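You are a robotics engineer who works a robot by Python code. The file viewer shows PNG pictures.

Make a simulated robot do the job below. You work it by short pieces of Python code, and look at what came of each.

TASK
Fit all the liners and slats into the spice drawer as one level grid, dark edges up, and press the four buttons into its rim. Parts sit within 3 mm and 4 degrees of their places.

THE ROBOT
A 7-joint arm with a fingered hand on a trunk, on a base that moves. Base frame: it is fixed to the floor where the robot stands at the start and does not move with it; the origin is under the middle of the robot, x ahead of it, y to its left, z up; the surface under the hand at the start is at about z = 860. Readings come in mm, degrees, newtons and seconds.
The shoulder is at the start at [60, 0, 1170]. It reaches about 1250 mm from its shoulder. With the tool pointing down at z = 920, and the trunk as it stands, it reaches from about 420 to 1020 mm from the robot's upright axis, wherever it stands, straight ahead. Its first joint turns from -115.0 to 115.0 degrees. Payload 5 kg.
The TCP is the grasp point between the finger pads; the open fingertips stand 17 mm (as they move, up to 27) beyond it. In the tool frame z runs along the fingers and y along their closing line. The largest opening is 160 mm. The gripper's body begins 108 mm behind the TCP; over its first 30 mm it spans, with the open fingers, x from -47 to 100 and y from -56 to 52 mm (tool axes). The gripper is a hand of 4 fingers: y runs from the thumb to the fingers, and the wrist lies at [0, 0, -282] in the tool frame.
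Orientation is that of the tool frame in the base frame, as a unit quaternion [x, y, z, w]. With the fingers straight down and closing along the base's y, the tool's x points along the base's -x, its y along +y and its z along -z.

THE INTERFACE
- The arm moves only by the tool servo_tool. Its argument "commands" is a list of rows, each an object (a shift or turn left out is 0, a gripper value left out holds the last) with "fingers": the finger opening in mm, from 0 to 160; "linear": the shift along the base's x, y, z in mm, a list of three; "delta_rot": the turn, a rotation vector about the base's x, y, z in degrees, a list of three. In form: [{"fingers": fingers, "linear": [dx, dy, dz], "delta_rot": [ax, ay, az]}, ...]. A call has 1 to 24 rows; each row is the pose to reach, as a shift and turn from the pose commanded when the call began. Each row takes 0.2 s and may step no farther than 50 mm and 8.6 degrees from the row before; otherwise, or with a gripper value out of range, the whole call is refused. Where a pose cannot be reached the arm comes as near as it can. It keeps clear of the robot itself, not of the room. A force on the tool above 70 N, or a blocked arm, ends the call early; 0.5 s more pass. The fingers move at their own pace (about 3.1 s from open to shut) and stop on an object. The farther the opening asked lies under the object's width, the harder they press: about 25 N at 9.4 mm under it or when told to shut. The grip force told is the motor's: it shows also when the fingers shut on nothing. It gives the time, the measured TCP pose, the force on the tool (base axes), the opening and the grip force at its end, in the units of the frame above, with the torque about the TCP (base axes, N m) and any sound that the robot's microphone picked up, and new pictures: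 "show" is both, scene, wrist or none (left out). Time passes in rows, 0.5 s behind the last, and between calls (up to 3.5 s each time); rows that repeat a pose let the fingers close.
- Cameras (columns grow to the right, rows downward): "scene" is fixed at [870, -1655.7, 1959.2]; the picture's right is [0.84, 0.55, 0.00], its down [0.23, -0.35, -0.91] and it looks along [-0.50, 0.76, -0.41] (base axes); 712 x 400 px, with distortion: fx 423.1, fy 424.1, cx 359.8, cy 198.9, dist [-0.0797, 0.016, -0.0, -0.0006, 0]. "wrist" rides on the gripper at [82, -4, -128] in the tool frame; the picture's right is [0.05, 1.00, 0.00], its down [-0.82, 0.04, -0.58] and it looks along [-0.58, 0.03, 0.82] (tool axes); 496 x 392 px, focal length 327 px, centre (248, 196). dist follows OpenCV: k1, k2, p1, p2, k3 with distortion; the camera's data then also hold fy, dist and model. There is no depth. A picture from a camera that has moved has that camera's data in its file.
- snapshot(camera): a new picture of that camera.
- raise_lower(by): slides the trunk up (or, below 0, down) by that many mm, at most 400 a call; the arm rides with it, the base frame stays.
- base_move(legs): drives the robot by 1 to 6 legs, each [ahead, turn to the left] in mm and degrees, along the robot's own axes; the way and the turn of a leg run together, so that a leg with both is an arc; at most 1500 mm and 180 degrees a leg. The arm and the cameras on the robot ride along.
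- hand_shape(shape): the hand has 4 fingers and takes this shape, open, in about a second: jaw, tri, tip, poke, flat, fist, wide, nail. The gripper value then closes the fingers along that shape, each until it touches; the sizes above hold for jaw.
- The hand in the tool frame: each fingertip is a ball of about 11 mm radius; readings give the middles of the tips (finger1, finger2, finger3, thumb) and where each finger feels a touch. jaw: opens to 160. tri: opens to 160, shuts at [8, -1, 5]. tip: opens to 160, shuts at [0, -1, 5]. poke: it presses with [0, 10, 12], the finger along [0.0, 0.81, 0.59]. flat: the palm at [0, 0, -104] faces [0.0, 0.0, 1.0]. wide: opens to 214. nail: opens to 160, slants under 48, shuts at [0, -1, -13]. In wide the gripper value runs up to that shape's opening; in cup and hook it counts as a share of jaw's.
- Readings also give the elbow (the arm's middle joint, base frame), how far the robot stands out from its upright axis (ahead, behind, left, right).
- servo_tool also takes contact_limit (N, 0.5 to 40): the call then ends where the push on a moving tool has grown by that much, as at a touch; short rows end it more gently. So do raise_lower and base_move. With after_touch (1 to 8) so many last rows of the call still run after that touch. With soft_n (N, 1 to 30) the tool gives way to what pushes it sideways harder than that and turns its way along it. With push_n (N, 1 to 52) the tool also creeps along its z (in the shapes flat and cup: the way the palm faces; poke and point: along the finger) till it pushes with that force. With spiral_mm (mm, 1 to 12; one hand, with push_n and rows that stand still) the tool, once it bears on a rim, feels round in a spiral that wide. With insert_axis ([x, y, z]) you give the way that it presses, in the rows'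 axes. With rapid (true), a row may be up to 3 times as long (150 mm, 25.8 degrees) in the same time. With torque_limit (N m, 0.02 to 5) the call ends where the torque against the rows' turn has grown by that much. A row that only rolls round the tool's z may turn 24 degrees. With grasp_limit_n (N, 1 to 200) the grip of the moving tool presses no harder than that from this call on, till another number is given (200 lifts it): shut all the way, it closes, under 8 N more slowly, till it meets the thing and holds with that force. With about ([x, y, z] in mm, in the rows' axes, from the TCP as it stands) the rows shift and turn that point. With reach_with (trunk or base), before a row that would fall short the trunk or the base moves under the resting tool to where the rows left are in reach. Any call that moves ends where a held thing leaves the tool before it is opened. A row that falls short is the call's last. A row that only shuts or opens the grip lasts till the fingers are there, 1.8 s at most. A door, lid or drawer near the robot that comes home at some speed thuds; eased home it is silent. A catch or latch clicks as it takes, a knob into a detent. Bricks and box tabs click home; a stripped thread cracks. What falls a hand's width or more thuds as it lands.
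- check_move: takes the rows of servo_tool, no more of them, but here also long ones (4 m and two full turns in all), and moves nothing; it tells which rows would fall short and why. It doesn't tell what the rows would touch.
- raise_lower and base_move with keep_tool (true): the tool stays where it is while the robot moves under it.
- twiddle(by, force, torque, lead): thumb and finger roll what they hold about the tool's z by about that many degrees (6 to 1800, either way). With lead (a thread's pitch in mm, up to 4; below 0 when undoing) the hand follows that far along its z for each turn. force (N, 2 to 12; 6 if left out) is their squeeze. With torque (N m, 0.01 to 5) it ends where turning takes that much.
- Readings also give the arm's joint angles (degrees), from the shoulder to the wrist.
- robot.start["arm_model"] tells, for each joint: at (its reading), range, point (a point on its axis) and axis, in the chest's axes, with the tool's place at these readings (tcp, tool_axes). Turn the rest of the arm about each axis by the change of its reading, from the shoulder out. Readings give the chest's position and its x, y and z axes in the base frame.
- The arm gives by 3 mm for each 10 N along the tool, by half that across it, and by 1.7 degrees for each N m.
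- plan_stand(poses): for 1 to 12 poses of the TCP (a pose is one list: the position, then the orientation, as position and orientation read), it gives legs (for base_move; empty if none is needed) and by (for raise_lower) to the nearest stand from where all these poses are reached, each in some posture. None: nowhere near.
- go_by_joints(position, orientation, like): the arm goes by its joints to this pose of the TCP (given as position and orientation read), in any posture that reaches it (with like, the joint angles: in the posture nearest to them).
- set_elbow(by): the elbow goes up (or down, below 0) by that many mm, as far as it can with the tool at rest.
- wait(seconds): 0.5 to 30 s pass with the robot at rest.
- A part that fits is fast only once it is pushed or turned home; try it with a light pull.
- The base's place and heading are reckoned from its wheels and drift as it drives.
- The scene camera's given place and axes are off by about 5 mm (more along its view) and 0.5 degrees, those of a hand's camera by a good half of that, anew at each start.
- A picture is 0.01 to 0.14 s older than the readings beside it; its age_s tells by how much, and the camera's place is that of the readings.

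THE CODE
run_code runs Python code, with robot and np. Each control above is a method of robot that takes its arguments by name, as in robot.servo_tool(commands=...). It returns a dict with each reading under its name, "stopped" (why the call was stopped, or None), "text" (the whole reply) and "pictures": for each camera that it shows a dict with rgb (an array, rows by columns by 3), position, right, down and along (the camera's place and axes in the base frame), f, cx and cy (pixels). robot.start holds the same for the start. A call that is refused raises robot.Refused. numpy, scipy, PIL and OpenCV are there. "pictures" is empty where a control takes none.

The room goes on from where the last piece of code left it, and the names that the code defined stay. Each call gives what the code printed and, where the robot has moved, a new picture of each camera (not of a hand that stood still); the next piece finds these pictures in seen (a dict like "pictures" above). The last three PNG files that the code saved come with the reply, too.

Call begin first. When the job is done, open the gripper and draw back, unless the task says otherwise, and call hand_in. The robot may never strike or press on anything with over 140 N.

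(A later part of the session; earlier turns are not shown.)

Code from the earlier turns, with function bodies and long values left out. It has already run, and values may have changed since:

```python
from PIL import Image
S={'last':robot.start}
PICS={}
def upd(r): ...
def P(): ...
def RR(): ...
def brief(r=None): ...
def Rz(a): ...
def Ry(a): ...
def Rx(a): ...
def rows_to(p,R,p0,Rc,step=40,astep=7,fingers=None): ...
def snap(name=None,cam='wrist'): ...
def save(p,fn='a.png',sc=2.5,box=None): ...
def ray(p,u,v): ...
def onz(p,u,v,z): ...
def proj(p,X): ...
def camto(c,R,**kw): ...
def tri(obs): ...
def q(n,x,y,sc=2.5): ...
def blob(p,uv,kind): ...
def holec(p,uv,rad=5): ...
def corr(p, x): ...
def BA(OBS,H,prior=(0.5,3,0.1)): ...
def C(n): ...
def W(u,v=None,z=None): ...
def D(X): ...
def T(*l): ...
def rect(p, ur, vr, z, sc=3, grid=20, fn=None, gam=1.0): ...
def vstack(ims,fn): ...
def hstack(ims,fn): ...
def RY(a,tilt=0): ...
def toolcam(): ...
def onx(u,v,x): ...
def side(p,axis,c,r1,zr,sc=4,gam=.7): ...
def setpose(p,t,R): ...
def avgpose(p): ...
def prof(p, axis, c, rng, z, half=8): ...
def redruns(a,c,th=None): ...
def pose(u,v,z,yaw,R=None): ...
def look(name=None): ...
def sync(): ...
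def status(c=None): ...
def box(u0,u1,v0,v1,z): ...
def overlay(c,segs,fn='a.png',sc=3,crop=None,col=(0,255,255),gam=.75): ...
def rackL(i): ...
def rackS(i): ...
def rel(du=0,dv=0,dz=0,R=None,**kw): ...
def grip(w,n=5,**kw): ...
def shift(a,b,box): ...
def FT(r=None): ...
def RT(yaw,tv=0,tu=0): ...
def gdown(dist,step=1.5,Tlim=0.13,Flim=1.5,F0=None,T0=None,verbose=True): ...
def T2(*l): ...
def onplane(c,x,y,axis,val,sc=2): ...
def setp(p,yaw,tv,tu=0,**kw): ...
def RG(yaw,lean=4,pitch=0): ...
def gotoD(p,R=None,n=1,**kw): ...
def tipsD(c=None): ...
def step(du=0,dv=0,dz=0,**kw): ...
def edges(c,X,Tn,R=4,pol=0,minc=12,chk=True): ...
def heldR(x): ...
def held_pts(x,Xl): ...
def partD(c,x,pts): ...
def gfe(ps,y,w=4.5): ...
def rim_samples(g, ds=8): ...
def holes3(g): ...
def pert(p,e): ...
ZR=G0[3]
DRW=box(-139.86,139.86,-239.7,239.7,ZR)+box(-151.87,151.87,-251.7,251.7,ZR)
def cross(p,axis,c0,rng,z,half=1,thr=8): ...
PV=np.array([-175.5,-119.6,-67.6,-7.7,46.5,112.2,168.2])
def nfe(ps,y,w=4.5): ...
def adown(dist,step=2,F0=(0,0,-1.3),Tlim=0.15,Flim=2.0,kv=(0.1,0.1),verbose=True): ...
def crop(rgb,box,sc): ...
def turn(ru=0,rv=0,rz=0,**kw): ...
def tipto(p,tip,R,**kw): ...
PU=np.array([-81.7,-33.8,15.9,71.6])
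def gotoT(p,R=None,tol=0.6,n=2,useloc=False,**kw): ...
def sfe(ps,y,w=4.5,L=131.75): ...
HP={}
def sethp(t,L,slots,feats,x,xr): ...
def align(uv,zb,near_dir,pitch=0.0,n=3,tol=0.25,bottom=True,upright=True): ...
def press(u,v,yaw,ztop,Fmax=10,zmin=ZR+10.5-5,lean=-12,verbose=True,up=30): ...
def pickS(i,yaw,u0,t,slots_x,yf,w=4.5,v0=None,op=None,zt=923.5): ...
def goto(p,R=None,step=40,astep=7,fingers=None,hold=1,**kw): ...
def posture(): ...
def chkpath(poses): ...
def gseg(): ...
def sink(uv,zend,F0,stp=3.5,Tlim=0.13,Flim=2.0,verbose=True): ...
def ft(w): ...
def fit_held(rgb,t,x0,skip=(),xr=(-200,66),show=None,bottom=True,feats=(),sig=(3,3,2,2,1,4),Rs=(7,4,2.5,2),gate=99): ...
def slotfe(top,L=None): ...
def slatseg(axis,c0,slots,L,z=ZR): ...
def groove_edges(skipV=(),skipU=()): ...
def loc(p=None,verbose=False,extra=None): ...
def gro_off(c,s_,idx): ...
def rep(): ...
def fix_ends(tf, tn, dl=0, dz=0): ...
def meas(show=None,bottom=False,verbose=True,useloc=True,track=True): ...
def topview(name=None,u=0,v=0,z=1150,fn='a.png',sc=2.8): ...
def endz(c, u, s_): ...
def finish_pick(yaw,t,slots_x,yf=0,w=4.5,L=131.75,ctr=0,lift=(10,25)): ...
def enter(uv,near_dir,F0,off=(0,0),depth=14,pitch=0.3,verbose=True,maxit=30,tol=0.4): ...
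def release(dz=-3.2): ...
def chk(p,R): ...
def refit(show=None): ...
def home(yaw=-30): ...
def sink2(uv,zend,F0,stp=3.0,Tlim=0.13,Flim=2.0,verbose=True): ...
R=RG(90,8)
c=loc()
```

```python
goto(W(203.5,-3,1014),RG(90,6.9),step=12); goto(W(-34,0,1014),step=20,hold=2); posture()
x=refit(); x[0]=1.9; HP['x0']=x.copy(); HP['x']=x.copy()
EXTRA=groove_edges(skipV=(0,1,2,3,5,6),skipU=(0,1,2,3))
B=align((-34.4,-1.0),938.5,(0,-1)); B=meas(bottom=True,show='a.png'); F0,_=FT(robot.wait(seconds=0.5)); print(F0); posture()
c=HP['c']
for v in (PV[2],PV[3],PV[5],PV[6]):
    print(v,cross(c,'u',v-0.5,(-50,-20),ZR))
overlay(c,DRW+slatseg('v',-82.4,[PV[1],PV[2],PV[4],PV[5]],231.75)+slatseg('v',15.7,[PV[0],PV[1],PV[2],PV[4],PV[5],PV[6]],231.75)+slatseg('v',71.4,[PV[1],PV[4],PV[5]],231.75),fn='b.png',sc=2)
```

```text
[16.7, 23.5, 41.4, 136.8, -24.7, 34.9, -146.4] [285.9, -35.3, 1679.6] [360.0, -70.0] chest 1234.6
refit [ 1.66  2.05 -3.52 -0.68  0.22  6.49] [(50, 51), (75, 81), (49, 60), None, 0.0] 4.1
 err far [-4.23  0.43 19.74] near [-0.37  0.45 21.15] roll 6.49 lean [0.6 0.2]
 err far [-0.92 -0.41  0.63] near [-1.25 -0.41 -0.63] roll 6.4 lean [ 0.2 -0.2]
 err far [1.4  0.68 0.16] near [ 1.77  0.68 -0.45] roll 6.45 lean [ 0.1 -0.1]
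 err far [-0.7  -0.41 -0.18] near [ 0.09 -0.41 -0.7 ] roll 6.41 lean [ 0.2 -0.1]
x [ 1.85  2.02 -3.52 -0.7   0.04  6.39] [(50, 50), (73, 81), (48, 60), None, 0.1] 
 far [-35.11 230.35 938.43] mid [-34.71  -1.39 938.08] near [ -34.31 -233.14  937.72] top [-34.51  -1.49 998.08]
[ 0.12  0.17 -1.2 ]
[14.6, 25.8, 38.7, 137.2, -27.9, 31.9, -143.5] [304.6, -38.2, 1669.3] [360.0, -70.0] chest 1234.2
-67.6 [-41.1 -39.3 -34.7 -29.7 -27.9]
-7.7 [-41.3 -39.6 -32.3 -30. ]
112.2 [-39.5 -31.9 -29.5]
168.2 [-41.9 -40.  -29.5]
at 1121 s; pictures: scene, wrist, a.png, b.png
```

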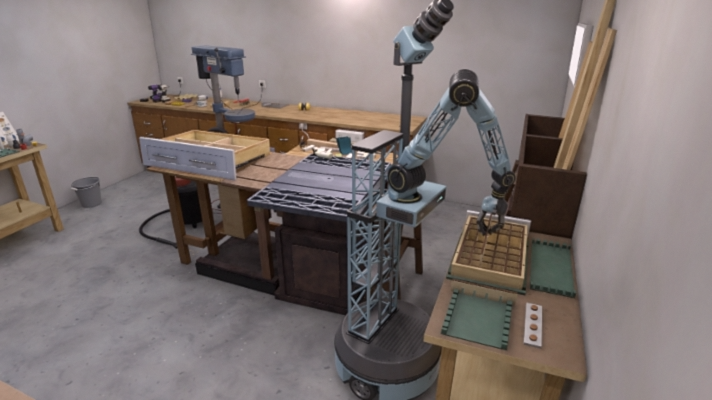

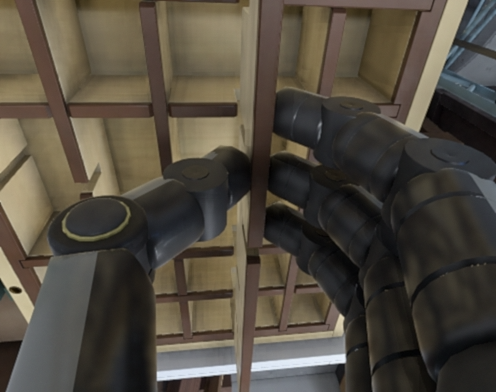

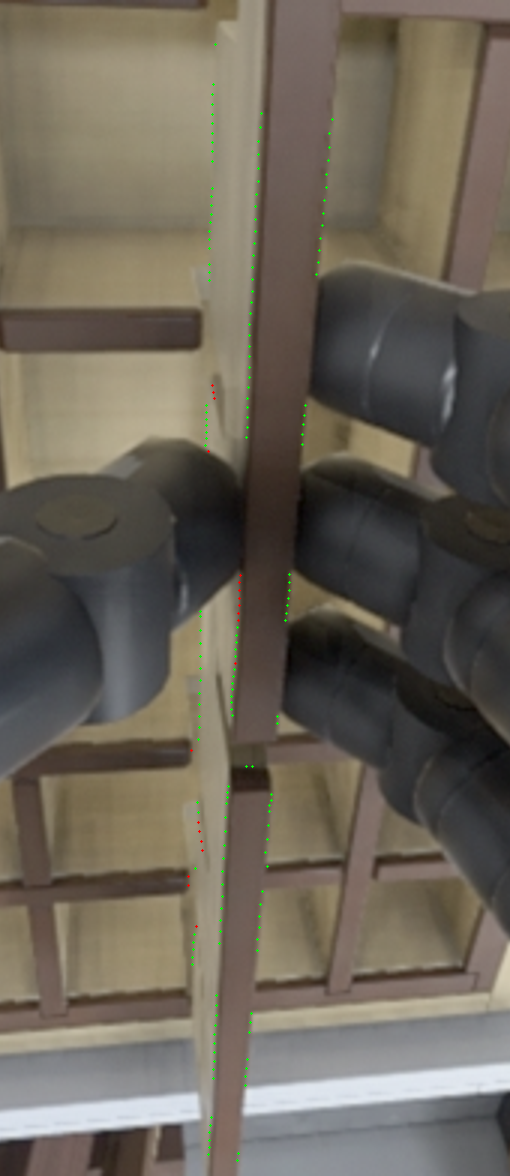

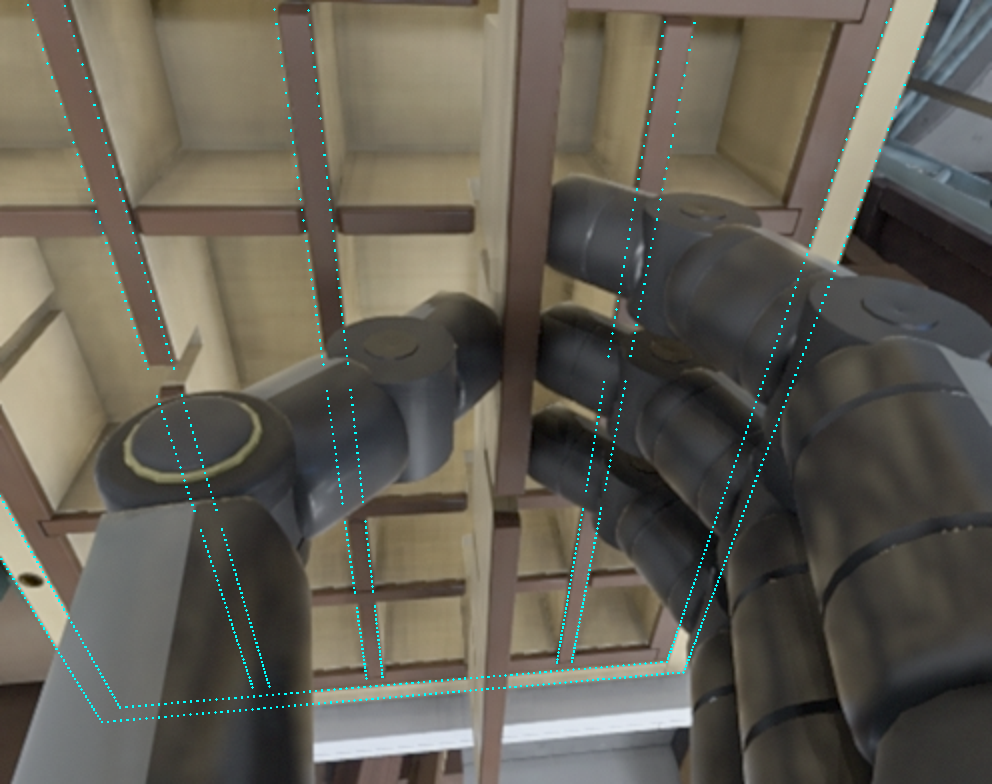

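```python
F0=(0,0,-1.25)
ok=enter2((-34.3,-1.0),(0,-1),F0,tol=0.55,depth=9,maxit=45); print(ok); B=meas()
```

```text
ef 0.8 en 0.0 el -0.3 zf 938.7 zn 937.6 dz 3.7 dF [ 0.02 -0.05 -0.1 ] Tp -0.01
 ef 0.5 en -0.4 el -1.3 zf 934.4 zn 933.4 dz 1.4 dF [-0.13  0.1  -0.06] Tp -0.00
 ef 0.6 en -0.1 el -0.9 zf 933.0 zn 932.0 dz 0.0 dF [ 0.03  0.18 -0.01] Tp -0.02
 ef 0.4 en -0.1 el -1.0 zf 933.3 zn 931.8 dz 1.4 dF [ 0.31 -0.05  0.17] Tp -0.03
 ef 0.2 en -0.6 el -0.5 zf 931.9 zn 931.1 dz 0.0 dF [ 0.32 -0.19 -0.19] Tp 0.02
 ef -0.0 en -0.7 el -0.4 zf 931.3 zn 930.6 dz 0.0 dF [ 0.02 -0.09 -0.11] Tp -0.00
 ef -2.4 en 1.4 el 0.2 zf 930.8 zn 929.8 dz 0.0 dF [ 0.13 -0.02  0.18] Tp -0.01
 ef -0.4 en -0.2 el -0.3 zf 931.7 zn 931.0 dz 1.4 dF [ 0.1   0.11 -0.13] Tp 0.01
 ef 0.7 en 0.0 el -0.0 zf 930.7 zn 929.2 dz 0.0 dF [0.2  0.23 0.34] Tp -0.03
 ef 0.7 en 0.0 el -0.1 zf 930.7 zn 929.2 dz 0.0 dF [-0.55  0.31  0.12] Tp 0.02
 ef 0.7 en 0.0 el -0.1 zf 930.8 zn 929.1 dz 0.0 dF [-0.27  0.   -0.05] Tp 0.03
 ef 0.7 en 0.0 el -0.1 zf 930.8 zn 929.1 dz 1.4 dF [-0.07 -0.7  -0.03] Tp -0.01
 ef 0.4 en -0.3 el 1.0 zf 929.7 zn 927.8 dz 1.4 dF [ 0.02 -0.62  0.19] Tp -0.03
 ef 0.8 en 0.7 el 0.4 zf 927.8 zn 925.9 dz 0.0 dF [-0.17 -0.51 -0.05] Tp -0.02
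 ef -1.1 en -0.1 el -0.1 zf 926.9 zn 925.0 dz 0.0 dF [-0.16 -0.07 -0.02] Tp 0.03
 ef -0.9 en -0.8 el 0.0 zf 927.4 zn 926.1 dz 0.0 dF [0.17 0.21 0.24] Tp 0.02
 ef -0.1 en 0.1 el 0.1 zf 927.7 zn 926.6 dz 1.4 dF [ 0.14 -0.39 -0.26] Tp -0.01
 ef -0.0 en -0.2 el 0.1 zf 925.0 zn 926.4 dz 1.4 dF [-0.2   0.43 -0.24] Tp 0.01
 ef -0.4 en -0.3 el -0.3 zf 924.5 zn 924.5 dz 1.4 dF [-0.51  0.42  0.19] Tp -0.03
 ef -0.3 en 0.1 el -0.1 zf 922.6 zn 923.6 dz 1.4 dF [-0.15  0.02  0.12] Tp -0.06
True
x [ 1.87  1.86 -3.49 -0.69  0.27  6.41] [(52, 53), (67, 81), (0, 0), None, 0.1] 
 far [-34.12 230.59 920.82] mid [-34.15  -1.16 921.51] near [ -34.17 -232.91  922.21] top [-33.84  -0.98 981.51]
at 1135 s; pictures: scene, wrist
```

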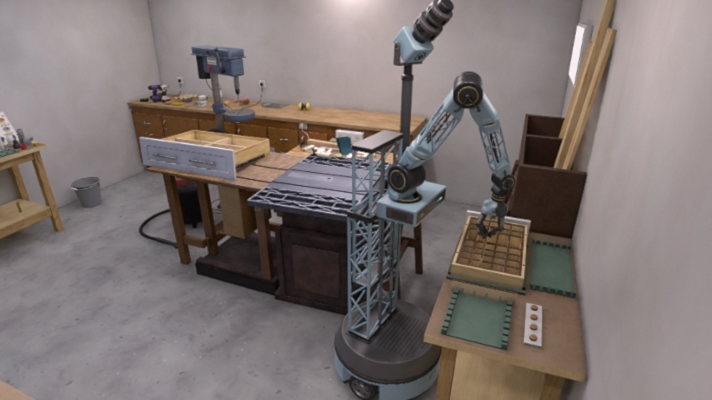

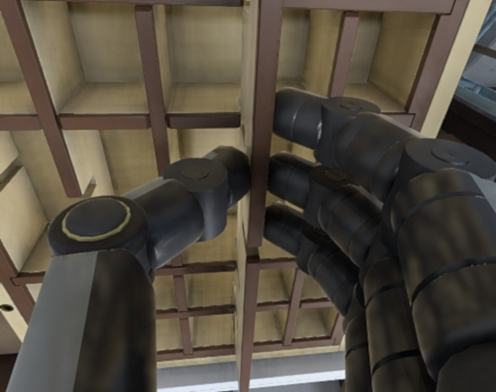

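```python
ok=sink2((-34.2,-1.0),897.5,F0,stp=3,Flim=2.5); print(ok); B=meas(); print(tipsD(HP['c']),S['last'].get('touch'))
```

```text
top [-33.85  -0.98] zb 921.5 dz ends -1.4 dF [-0.41  0.1   0.19] T [ 0.01  0.03 -0.07]
 top [-34.21  -1.04] zb 918.8 dz ends 0.4 dF [-0.51  0.38 -0.53] T [ 0.01  0.02 -0.03]
 top [-34.37  -1.48] zb 916.3 dz ends -0.1 dF [0.31 0.44 0.15] T [ 0.03 -0.01 -0.06]
 top [-34.26  -2.49] zb 912.4 dz ends 1.4 dF [-0.11  0.13 -0.06] T [-0.01 -0.01 -0.07]
 top [-34.93  -1.23] zb 910.1 dz ends 0.6 dF [ 0.17  0.19 -0.04] T [-0.04 -0.03 -0.02]
 top [-34.87  -0.93] zb 906.3 dz ends -2.6 dF [-0.27 -0.39 -0.9 ] T [-0.01  0.   -0.04]
 top [-33.82  -0.3 ] zb 902.9 dz ends -4.3 dF [-1.11 -0.43  0.64] T [ 0.02  0.03 -0.05]
 top [-33.85  -0.72] zb 899.4 dz ends -0.1 dF [-0.6   0.29 -0.47] T [-0.03  0.03 -0.03]
True
x [ 1.84  1.73 -3.53 -0.53  0.03  6.41] [(53, 56), (70, 81), (0, 0), None, 0.1] 
 far [-34.68 231.43 898.44] mid [-35.21  -0.32 897.98] near [ -35.75 -232.07  897.52] top [-34.94  -0.44 957.98]
[[-46.61 -28.84 949.34]
 [-46.22   1.45 949.71]
 [-47.01  31.76 949.52]
 [-21.64   0.77 949.05]] [[30.6, 4.0, 4.3], [0.3, 3.9, 4.9], [-30.0, 4.7, 5.3], [-0.7, -4.0, 5.4]]
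at 1141 s; pictures: scene, wrist
```

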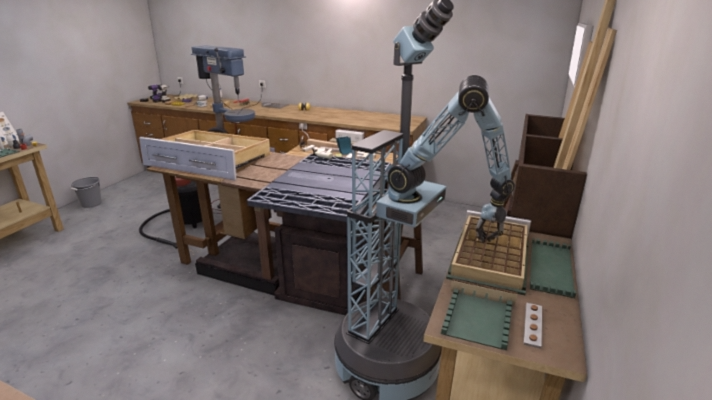

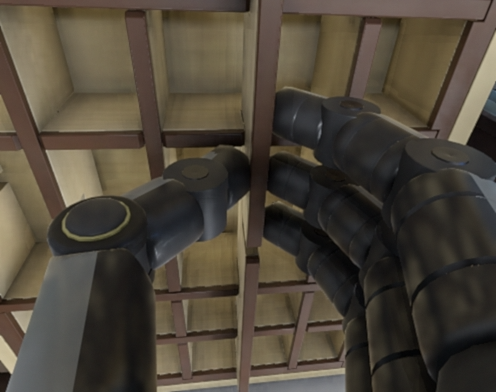

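```python
release(-2)
r=goto(W(-10,0,1050),RG(90,5),fingers=110,hold=5); c=loc()
segs=DRW+slatseg('v',-34.3,[PV[4]],231.75)
overlay(c,segs,fn='a.png',crop=(170,0,400,330),sc=4)
r=goto(W(-10,-195,1060),RG(80,5),fingers=110,hold=3,step=30); c=loc(); posture()
overlay(c,segs,fn='b.png',crop=(130,0,390,250),sc=4)
```

```text
-> [-32.46  -0.08 951.4 ] F [-1.38  0.52 -0.42] T [ 0.01 -0.   -0.03] w 3.9 
(array([-0.73,  0.22,  1.28]), array([ 0.02, -0.04,  0.04]))
-> [-33.52  -0.27 992.2 ] F [-0.49 -0.38  0.9 ] T [0.   0.01 0.  ] w 17.6 
[45.3, 20.6, 44.5, 131.5, -22.3, 41.0, -165.3] [226.5, -122.7, 1690.2] [360.0, -50.0] chest 1234.6
at 1148 s; pictures: scene, wrist, a.png, b.png
```

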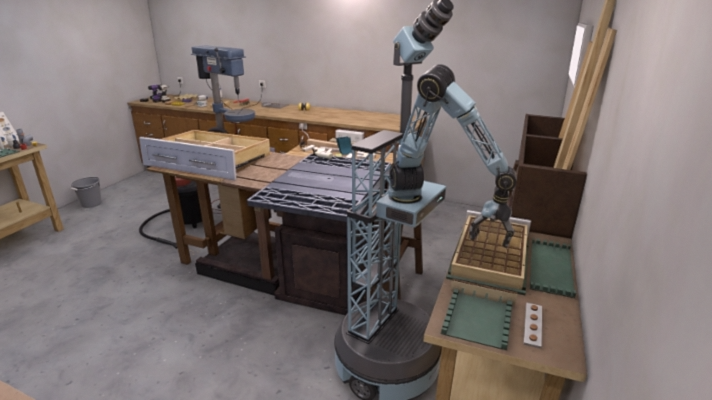

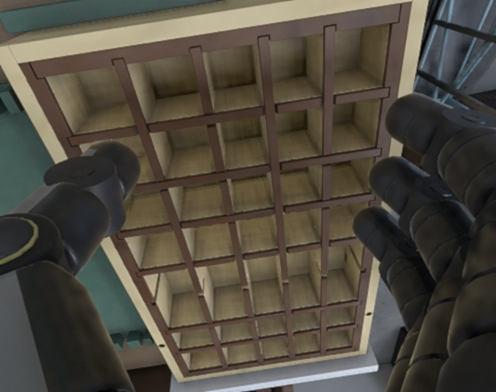

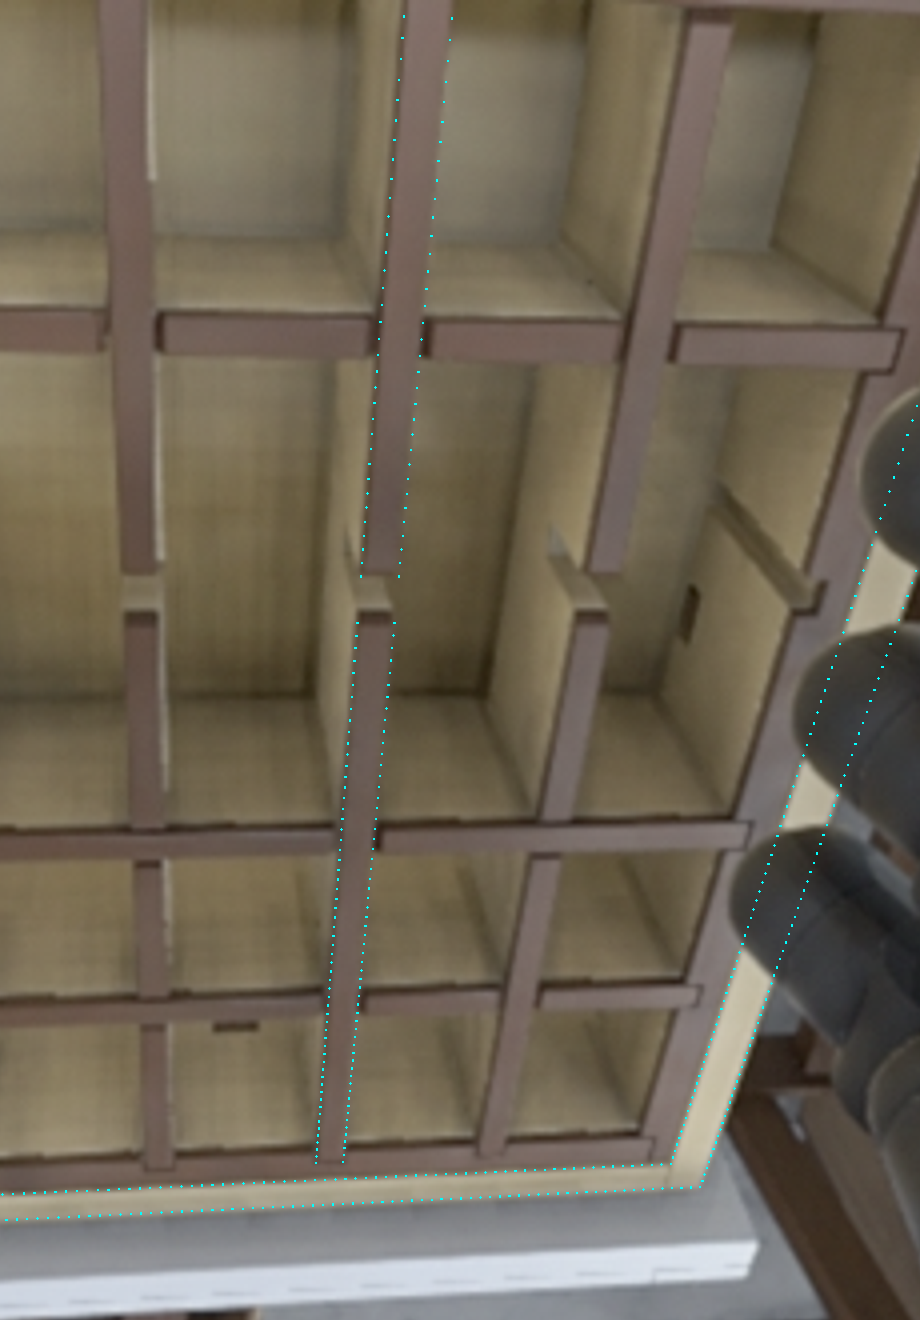

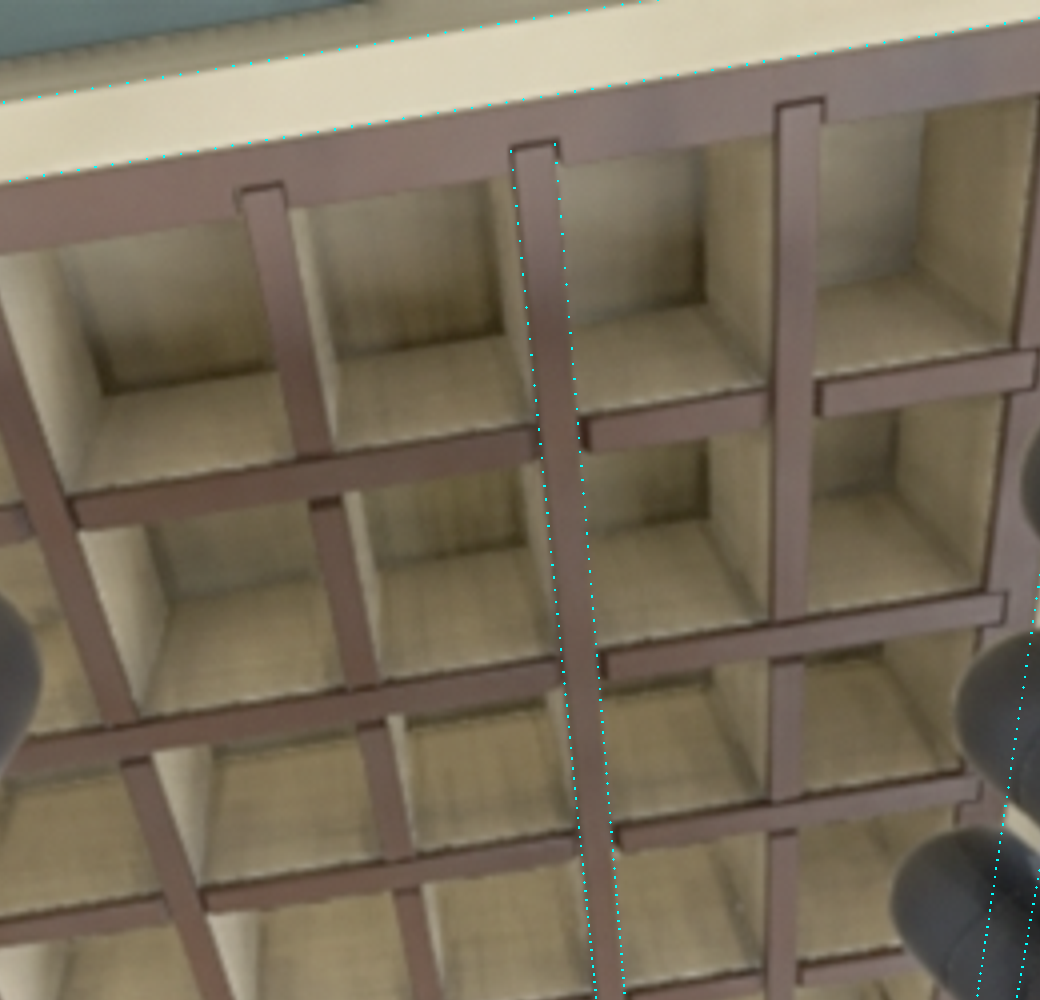

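```python
goto(W(0,-280,1060),RG(0,4),fingers=90); r=goto(W(-10,-420,1030),RG(0,4),fingers=100,hold=3); posture()
EXTRA=[]; c=look()
side(c,'u',-360,(-70,140),(860,935),sc=4).save('a.png')
r=goto(W(0,-355,1030),RG(0,4),fingers=70,hold=3); c=look()
for u in (-20,20,60,110):
    print(u,cross(c,'v',u,(-372,-340),926))
print(cross(c,'u',-359,(100,150),926),cross(c,'u',-352,(100,150),926))
```

```text
[49.5, 27.7, 22.2, 118.5, -11.2, 38.8, -121.7] [245.5, -194.0, 1658.2] [360.0, -100.0] chest 1234.4
-20 [-361.1 -358.4 -350.6]
20 [-361.1 -358.5 -350.8]
60 [-361.3 -358.6 -350. ]
110 [-360.2 -358.5 -350.6]
[125.2 131.4 139.5 145.2] [131.6 144.1 149. ]
at 1154 s; pictures: scene, wrist, a.png
```

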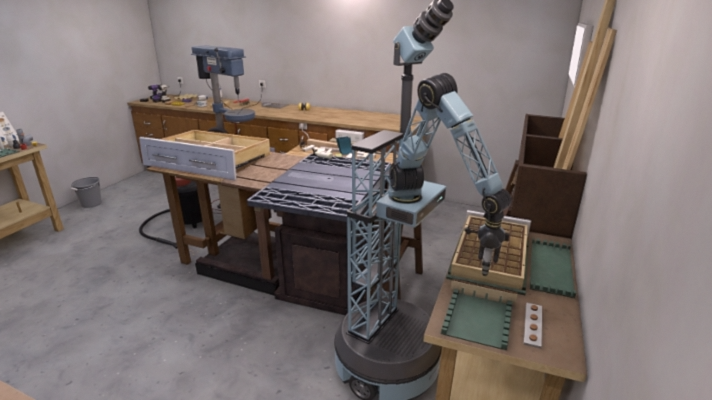

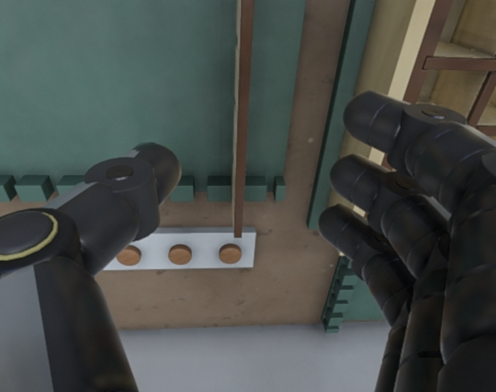

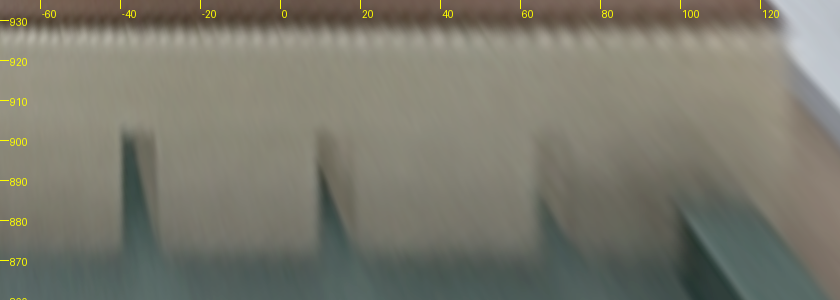

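```python
pickS(7,0,0,8,{'top':[],'bot':[-p for p in PU]},0,op=16,v0=-355,zt=923.8)
```

```text
D [   1.74 -355.03  951.3 ] cmdD [  -0. -355.  952.] yaw,rx,ry [-0.12  4.15  0.03] F [-0.04 -0.2   0.6 ] T [-0.02  0.01 -0.02] w 16.3 g 0.1 stop None {}
[40.8, 33.3, 19.1, 123.9, -15.3, 27.6, -111.8] [302.9, -189.2, 1629.9]
-> [   3.61 -355.28  934.9 ] F [-0.37  0.22 -0.08] T [0.   0.01 0.02] w 16.3 
-> [   2.18 -354.79  928.6 ] F [ 0.34 -0.19 -0.32] T [-0.02  0.04 -0.02] w 16.3 
-> [   2.24 -355.51  924.  ] F [-0.11  0.15  0.1 ] T [0.   0.   0.02] w 16.3 
D [   2.08 -355.22  924.03] cmdD [  -0.  -355.   923.8] yaw,rx,ry [-0.14  4.18 -0.03] F [-0.22  0.45  0.1 ] T [-0.03 -0.    0.  ] w 5.3 g 25.3 stop None {'mean force': [0.1, 0.07, 0.18], 'touch': [[30.3, 4.0, 4.4], [0.1, 3.5, 5.4], [-30.0, 4.6, 5.3], [0.0, -3.5, 4.0]]}
[[30.3, 4.0, 4.4], [0.1, 3.5, 5.4], [-30.0, 4.6, 5.3], [0.0, -3.5, 4.0]]
rack [ 1.24  0.77 -2.06 -0.01 -0.02  4.76] [(44, 54), (65, 65), (47, 51), -0.1]
[[ 132.59 -354.88  926.25]
 [   0.84 -354.6   926.15]
 [-130.91 -354.32  926.05]
 [   0.88 -355.2   866.15]]
-> [   2.28 -356.34  935.3 ] F [ 0.07 -0.44 -0.9 ] T [-0.   -0.02  0.02] w 5.3 
-> [   3.94 -355.14  960.  ] F [ 0.05 -0.03 -0.98] T [ 0.01 -0.02 -0.01] w 5.3 
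lifted [ 1.24  0.74 -1.94  0.01  0.08  4.83] [(52, 52), (65, 66), (50, 50), 0.0]
at 1166 s; pictures: scene, wrist, a.png
```

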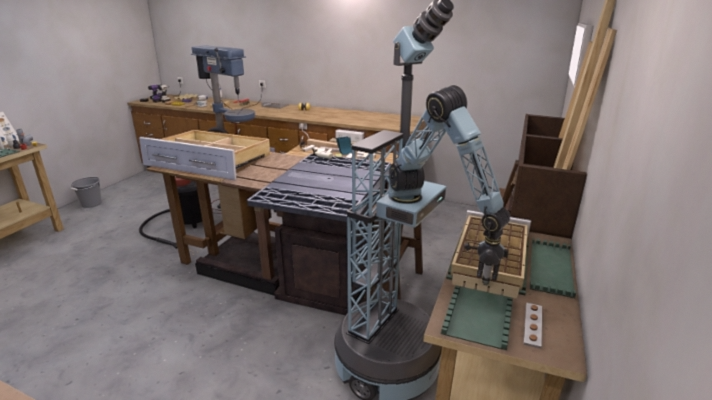

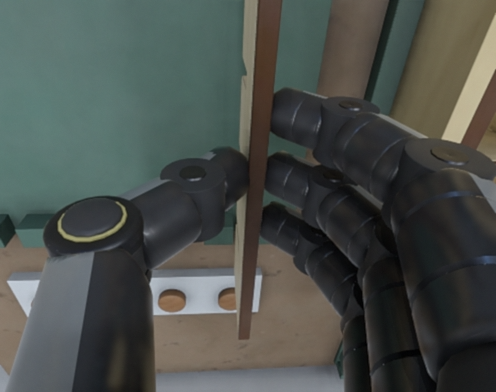

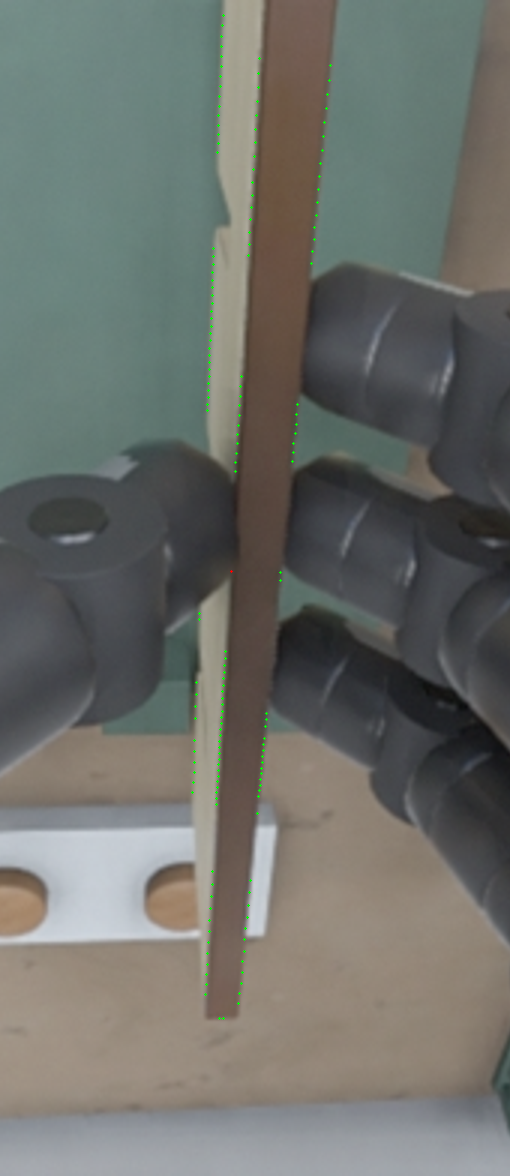

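```python
x00=HP['x'].copy()
rel(0,0,52); goto(W(2,-100,1012),RG(0.1,4.8)); goto(W(1,PV[4],1003),RG(0.1,4.8),hold=3); posture()
x=refit(); x[0]=x00[0]; x[2]=x00[2]; HP['x0']=x.copy(); HP['x']=x.copy()
EXTRA=groove_edges(skipV=range(7),skipU=range(4))
B=align((0,PV[4]-0.3),936.5,(-1,0)); B=meas(bottom=True,show='a.png')
F0=(0,0,-0.78)
ok=enter2((0,PV[4]-0.3),(-1,0),F0,tol=0.5,depth=9,maxit=40); print(ok); B=meas()
```

```text
[0.2, 22.0, 25.9, 135.6, -11.8, 23.7, -66.2] [282.6, 17.6, 1682.7] [310.0, -160.0] chest 1234.4
refit [ 1.13  0.81 -1.62  0.06 -0.06  4.99] [(52, 57), (65, 65), (36, 41), -0.0] 5.3
 err far [ 5.36  1.67 10.93] near [ 5.36  3.13 10.44] roll 4.99 lean [-0.1  0.2]
 err far [-0.54  0.63 -0.4 ] near [-0.54 -0.1   0.53] roll 4.99 lean [ 0.2 -0.3]
 err far [-0.96 -0.72  0.16] near [-0.96 -1.29  1.06] roll 5.01 lean [ 0.2 -0.3]
 err far [ 0.11  1.26 -0.58] near [ 0.12  0.16 -1.96] roll 4.98 lean [-0.3 -0.5]
x [ 1.24  0.77 -1.89  0.03  0.08  4.97] [(42, 55), (65, 65), (41, 43), -0.0] 
 far [131.86  47.48 935.91] mid [  0.11  46.92 935.23] near [-131.64   46.36  934.55] top [ -0.19  46.39 995.23]
 ef 1.3 en 0.2 el 0.1 zf 935.9 zn 934.6 dz 0.0 dF [ 0.29 -0.04 -0.13] Tp 0.02
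 ef -0.0 en 1.8 el -1.3 zf 935.4 zn 936.2 dz 1.5 dF [ 0.25 -0.57 -0.4 ] Tp -0.00
 ef -0.2 en -1.1 el -0.7 zf 933.6 zn 934.5 dz 0.0 dF [0.12 0.11 0.26] Tp 0.01
 ef 1.1 en 0.1 el 0.3 zf 933.9 zn 934.9 dz 0.0 dF [-0.07 -0.38  0.17] Tp 0.02
 ef -1.0 en 0.4 el -0.7 zf 932.9 zn 933.5 dz 0.0 dF [0.06 0.3  0.15] Tp 0.05
 ef 0.3 en 1.6 el 0.8 zf 931.9 zn 932.4 dz 1.4 dF [-0.25 -0.16 -0.18] Tp -0.02
 ef 0.1 en -0.6 el 0.6 zf 931.1 zn 931.8 dz 0.0 dF [-0.23  0.7   0.21] Tp 0.03
 ef 0.2 en -0.5 el 0.9 zf 931.6 zn 932.3 dz 0.0 dF [-0.01  0.32 -0.08] Tp 0.01
 ef 0.1 en -0.6 el -0.1 zf 932.1 zn 932.7 dz 0.0 dF [-0.03 -0.09  0.09] Tp 0.01
 ef 0.1 en -0.6 el -0.1 zf 932.1 zn 932.6 dz 1.4 dF [-0.02  0.34  0.12] Tp -0.01
 ef -1.8 en -0.2 el -1.4 zf 931.1 zn 931.7 dz 0.0 dF [-0.16 -0.1  -0.14] Tp -0.02
 ef -1.2 en 0.6 el -0.0 zf 930.5 zn 931.3 dz 0.0 dF [0.31 0.18 0.44] Tp 0.03
 ef -1.0 en -1.6 el -0.5 zf 930.6 zn 931.1 dz 0.0 dF [-0.4  -0.15  0.03] Tp -0.03
 ef 1.3 en 0.5 el -0.4 zf 929.9 zn 930.8 dz 1.4 dF [-0.04  0.19 -0.16] Tp 0.03
 ef 0.5 en -0.3 el 0.5 zf 928.9 zn 929.5 dz 1.4 dF [-0.2  -0.18 -0.23] Tp 0.05
 ef 1.2 en 1.4 el 0.1 zf 926.9 zn 927.3 dz 0.0 dF [-0.26 -0.1   0.16] Tp 0.00
 ef -0.0 en -0.5 el -1.3 zf 927.3 zn 927.9 dz 1.4 dF [-0.48 -0.2  -0.11] Tp -0.01
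 ef 0.1 en -0.3 el 0.4 zf 924.9 zn 925.7 dz 1.4 dF [-0.19 -0.14  0.34] Tp 0.01
 ef 1.2 en 0.8 el 0.2 zf 923.9 zn 924.5 dz 0.0 dF [ 0.1   0.31 -0.24] Tp -0.01
 ef -1.0 en -0.7 el 0.7 zf 924.4 zn 925.5 dz 0.0 dF [-0.05  1.05  0.34] Tp -0.01
 ef -0.8 en -0.5 el 0.8 zf 924.1 zn 924.9 dz 0.0 dF [-0.69  0.36  0.25] Tp 0.00
 ef -0.9 en -0.5 el 0.8 zf 924.1 zn 925.0 dz 1.4 dF [ 0.47 -0.11 -0.08] Tp 0.00
 ef -0.1 en 0.6 el -1.3 zf 923.4 zn 924.5 dz 1.4 dF [-0.38  0.46 -0.06] Tp -0.00
True
x [ 1.24  0.6  -1.88 -0.22  0.06  4.92] [(53, 58), (65, 65), (0, 0), -0.0] 
 far [131.13  45.73 921.75] mid [ -0.62  45.88 922.24] near [-132.36   46.03  922.73] top [ -0.39  45.49 982.24]
at 1188 s; pictures: scene, wrist, a.png
```

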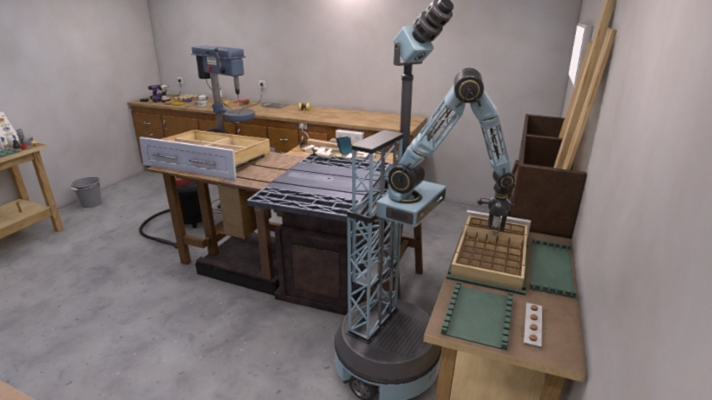

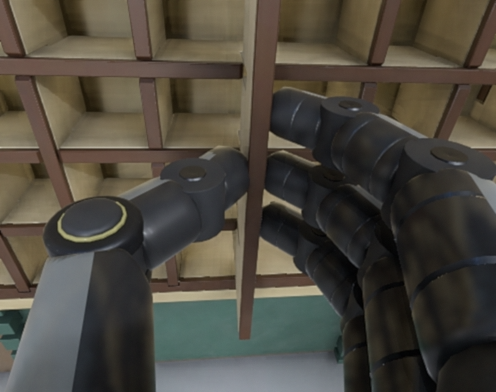

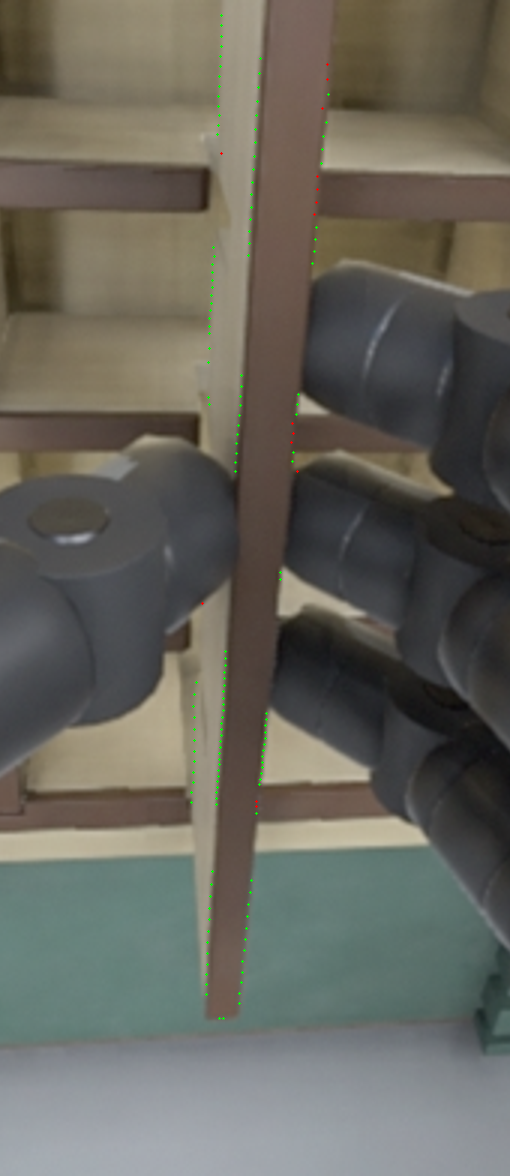

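```python
ok=sink2((0.3,PV[4]-0.5),895.5,F0); print(ok); B=meas(); print(tipsD(HP['c']))
if ok:
    release(-1.0)
    r=goto(W(-45,PV[4]-25,1060),RG(0,5),fingers=100,hold=4); c=loc(); posture()
    segs=DRW+slatseg('u',PV[4],[],131.75)
    overlay(c,segs,fn='a.png',crop=(170,0,430,300),sc=4)
    for u in (-100,-60,-10,45,100,120):
        print(u,cross(c,'v',u,(PV[4]-12,PV[4]+12),ZR))
```

```text
top [-0.39 45.49] zb 922.2 dz ends -0.9 dF [0.16 0.49 0.37] T [-0.01  0.    0.03]
 top [ 0.33 45.79] zb 919.3 dz ends -0.8 dF [-0.    0.13 -0.34] T [0.04 0.01 0.04]
 top [-0.32 45.13] zb 916.7 dz ends -1.0 dF [ 0.2 -0.2  0.6] T [0.03 0.05 0.  ]
 top [ 0.24 46.88] zb 913.5 dz ends -1.0 dF [ 0.09  0.43 -0.06] T [0.02 0.02 0.08]
 top [ 1.34 45.59] zb 910.7 dz ends -0.9 dF [ 0.24  0.65 -0.42] T [ 0.05 -0.01  0.06]
 top [ 0.65 46.25] zb 907.8 dz ends -0.7 dF [0.39 1.05 0.42] T [ 0.05 -0.01  0.07]
 top [ 0.1 45.3] zb 905.0 dz ends -1.2 dF [-0.02  0.46  0.53] T [0.04 0.02 0.03]
 top [ 0.97 45.88] zb 902.2 dz ends -1.2 dF [0.3  0.91 0.72] T [ 0.06 -0.    0.04]
 top [ 0.12 45.41] zb 898.4 dz ends -0.6 dF [-0.33  1.9   0.27] T [ 0.02 -0.04  0.03]
True
x [ 1.24  0.61 -1.89 -0.23  0.01  4.92] [(49, 57), (65, 65), (0, 0), 0.0] 
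 far [131.71  45.11 895.13] mid [ -0.04  45.28 895.44] near [-131.79   45.46  895.74] top [  0.1   44.89 955.43]
[[-28.41  57.   948.88]
 [  2.09  57.18 948.35]
 [ 32.09  56.49 948.53]
 [  1.15  30.26 949.47]]
-> [  1.3   44.99 952.  ] F [-0.26  0.47 -0.89] T [ 0.02 -0.    0.06] w 5.0 
(array([-0.17, -0.04, -0.39]), array([0.01, 0.02, 0.01]))
-> [  1.05  45.25 991.7 ] F [-0.3   0.06  0.38] T [0.   0.01 0.01] w 18.5 
[9.9, 11.0, 32.4, 140.9, -1.5, 28.8, -77.7] [194.0, 1.6, 1718.7] [270.0, -160.0] chest 1234.3
-100 [35.2 36.8 39.4 41.8 49.9 55.8]
-60 [39.5 41.7 49.9 56. ]
-10 [36.1 41.7 43.4 49.7]
45 [37.9 41.4 49.5]
100 [37.5 41.1 43.5 49.3]
120 [35.6 40.7 49.4]
at 1201 s; pictures: scene, wrist, a.png
```

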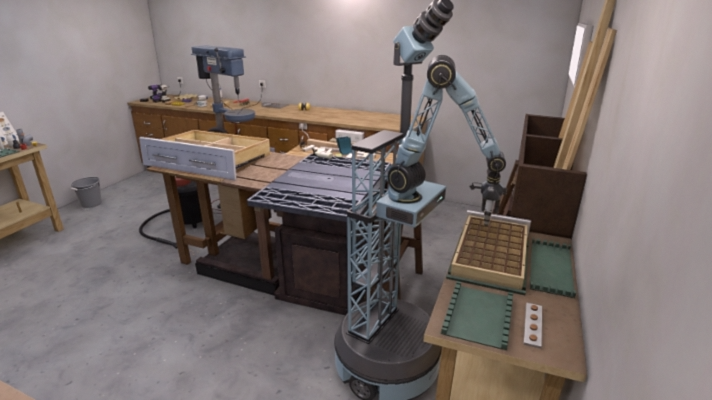

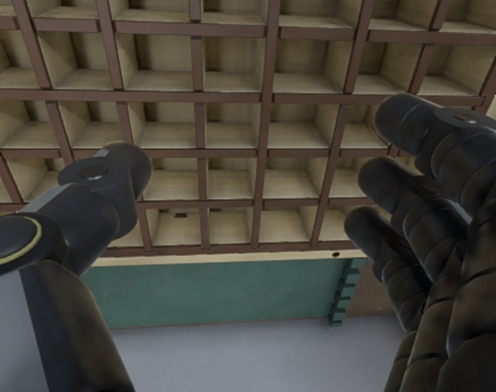

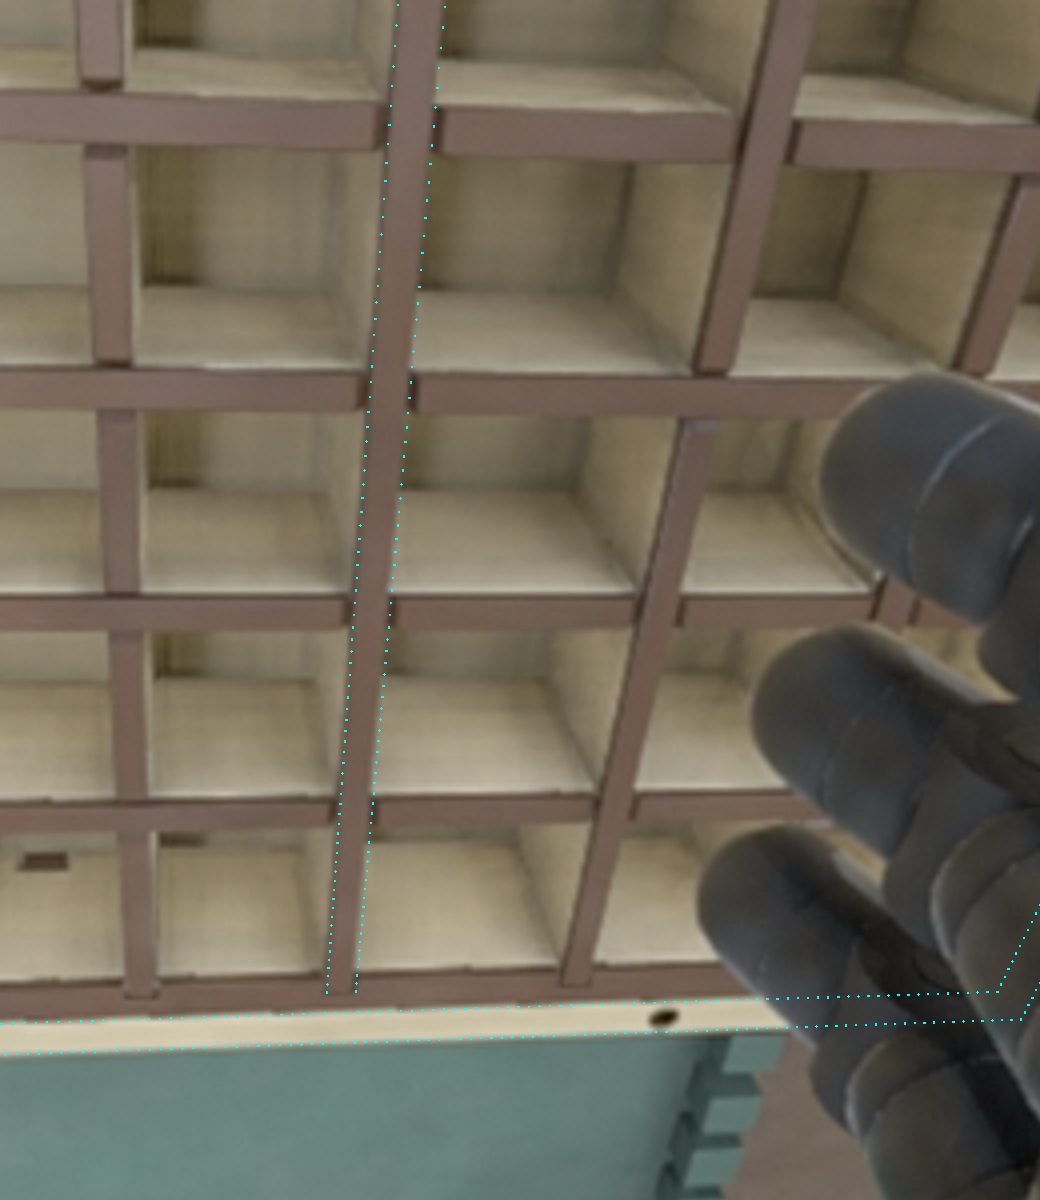

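```python
EXTRA=[]
goto(W(20,0,1150),RG(0,0),fingers=160); c=topview('grid',u=30,v=0,z=1170,fn='a.png',sc=2.4); posture()
```

```text
[6.2, 26.1, 29.5, 107.2, -5.3, 82.3, -74.2] [312.2, -6.6, 1667.5] [320.0, -150.0] chest 1234.3
at 1204 s; pictures: scene, wrist, a.png
```

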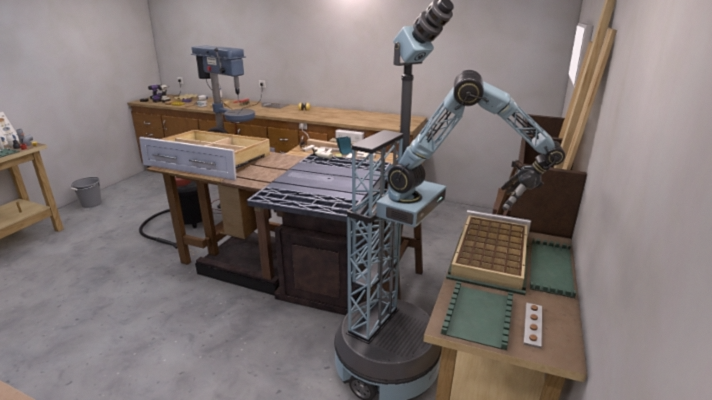

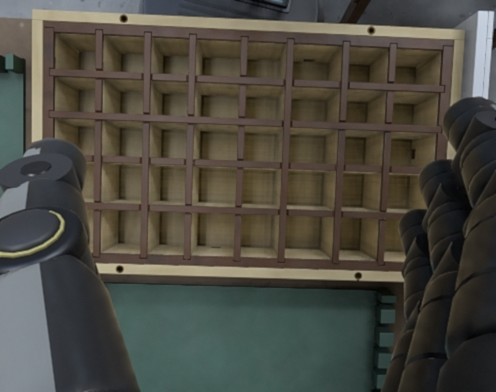

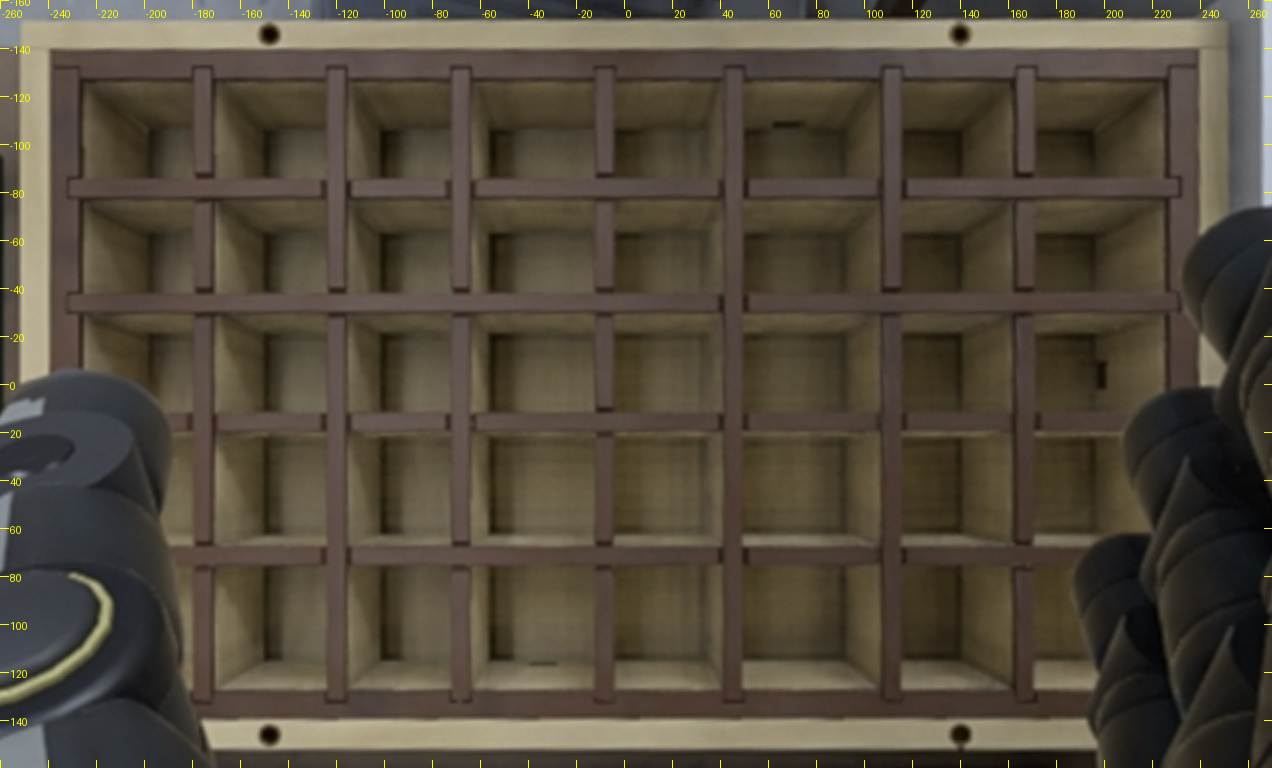

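```python
goto(W(100,-300,1080),RG(0,0),fingers=160)
r=goto(W(225,-450,960),RG(0,0),fingers=160,hold=3); posture(); c1=look('btn1')
Image.fromarray((255*(c1['rgb']/255.)**.75).astype(np.uint8)).resize((1488,1176),Image.BICUBIC).save('a.png')
```

```text
[30.5, 49.0, 17.5, 87.2, -18.0, 46.7, -107.4] [414.9, -190.4, 1530.8] [330.0, -90.0] chest 1234.3
at 1208 s; pictures: scene, wrist, a.png
```

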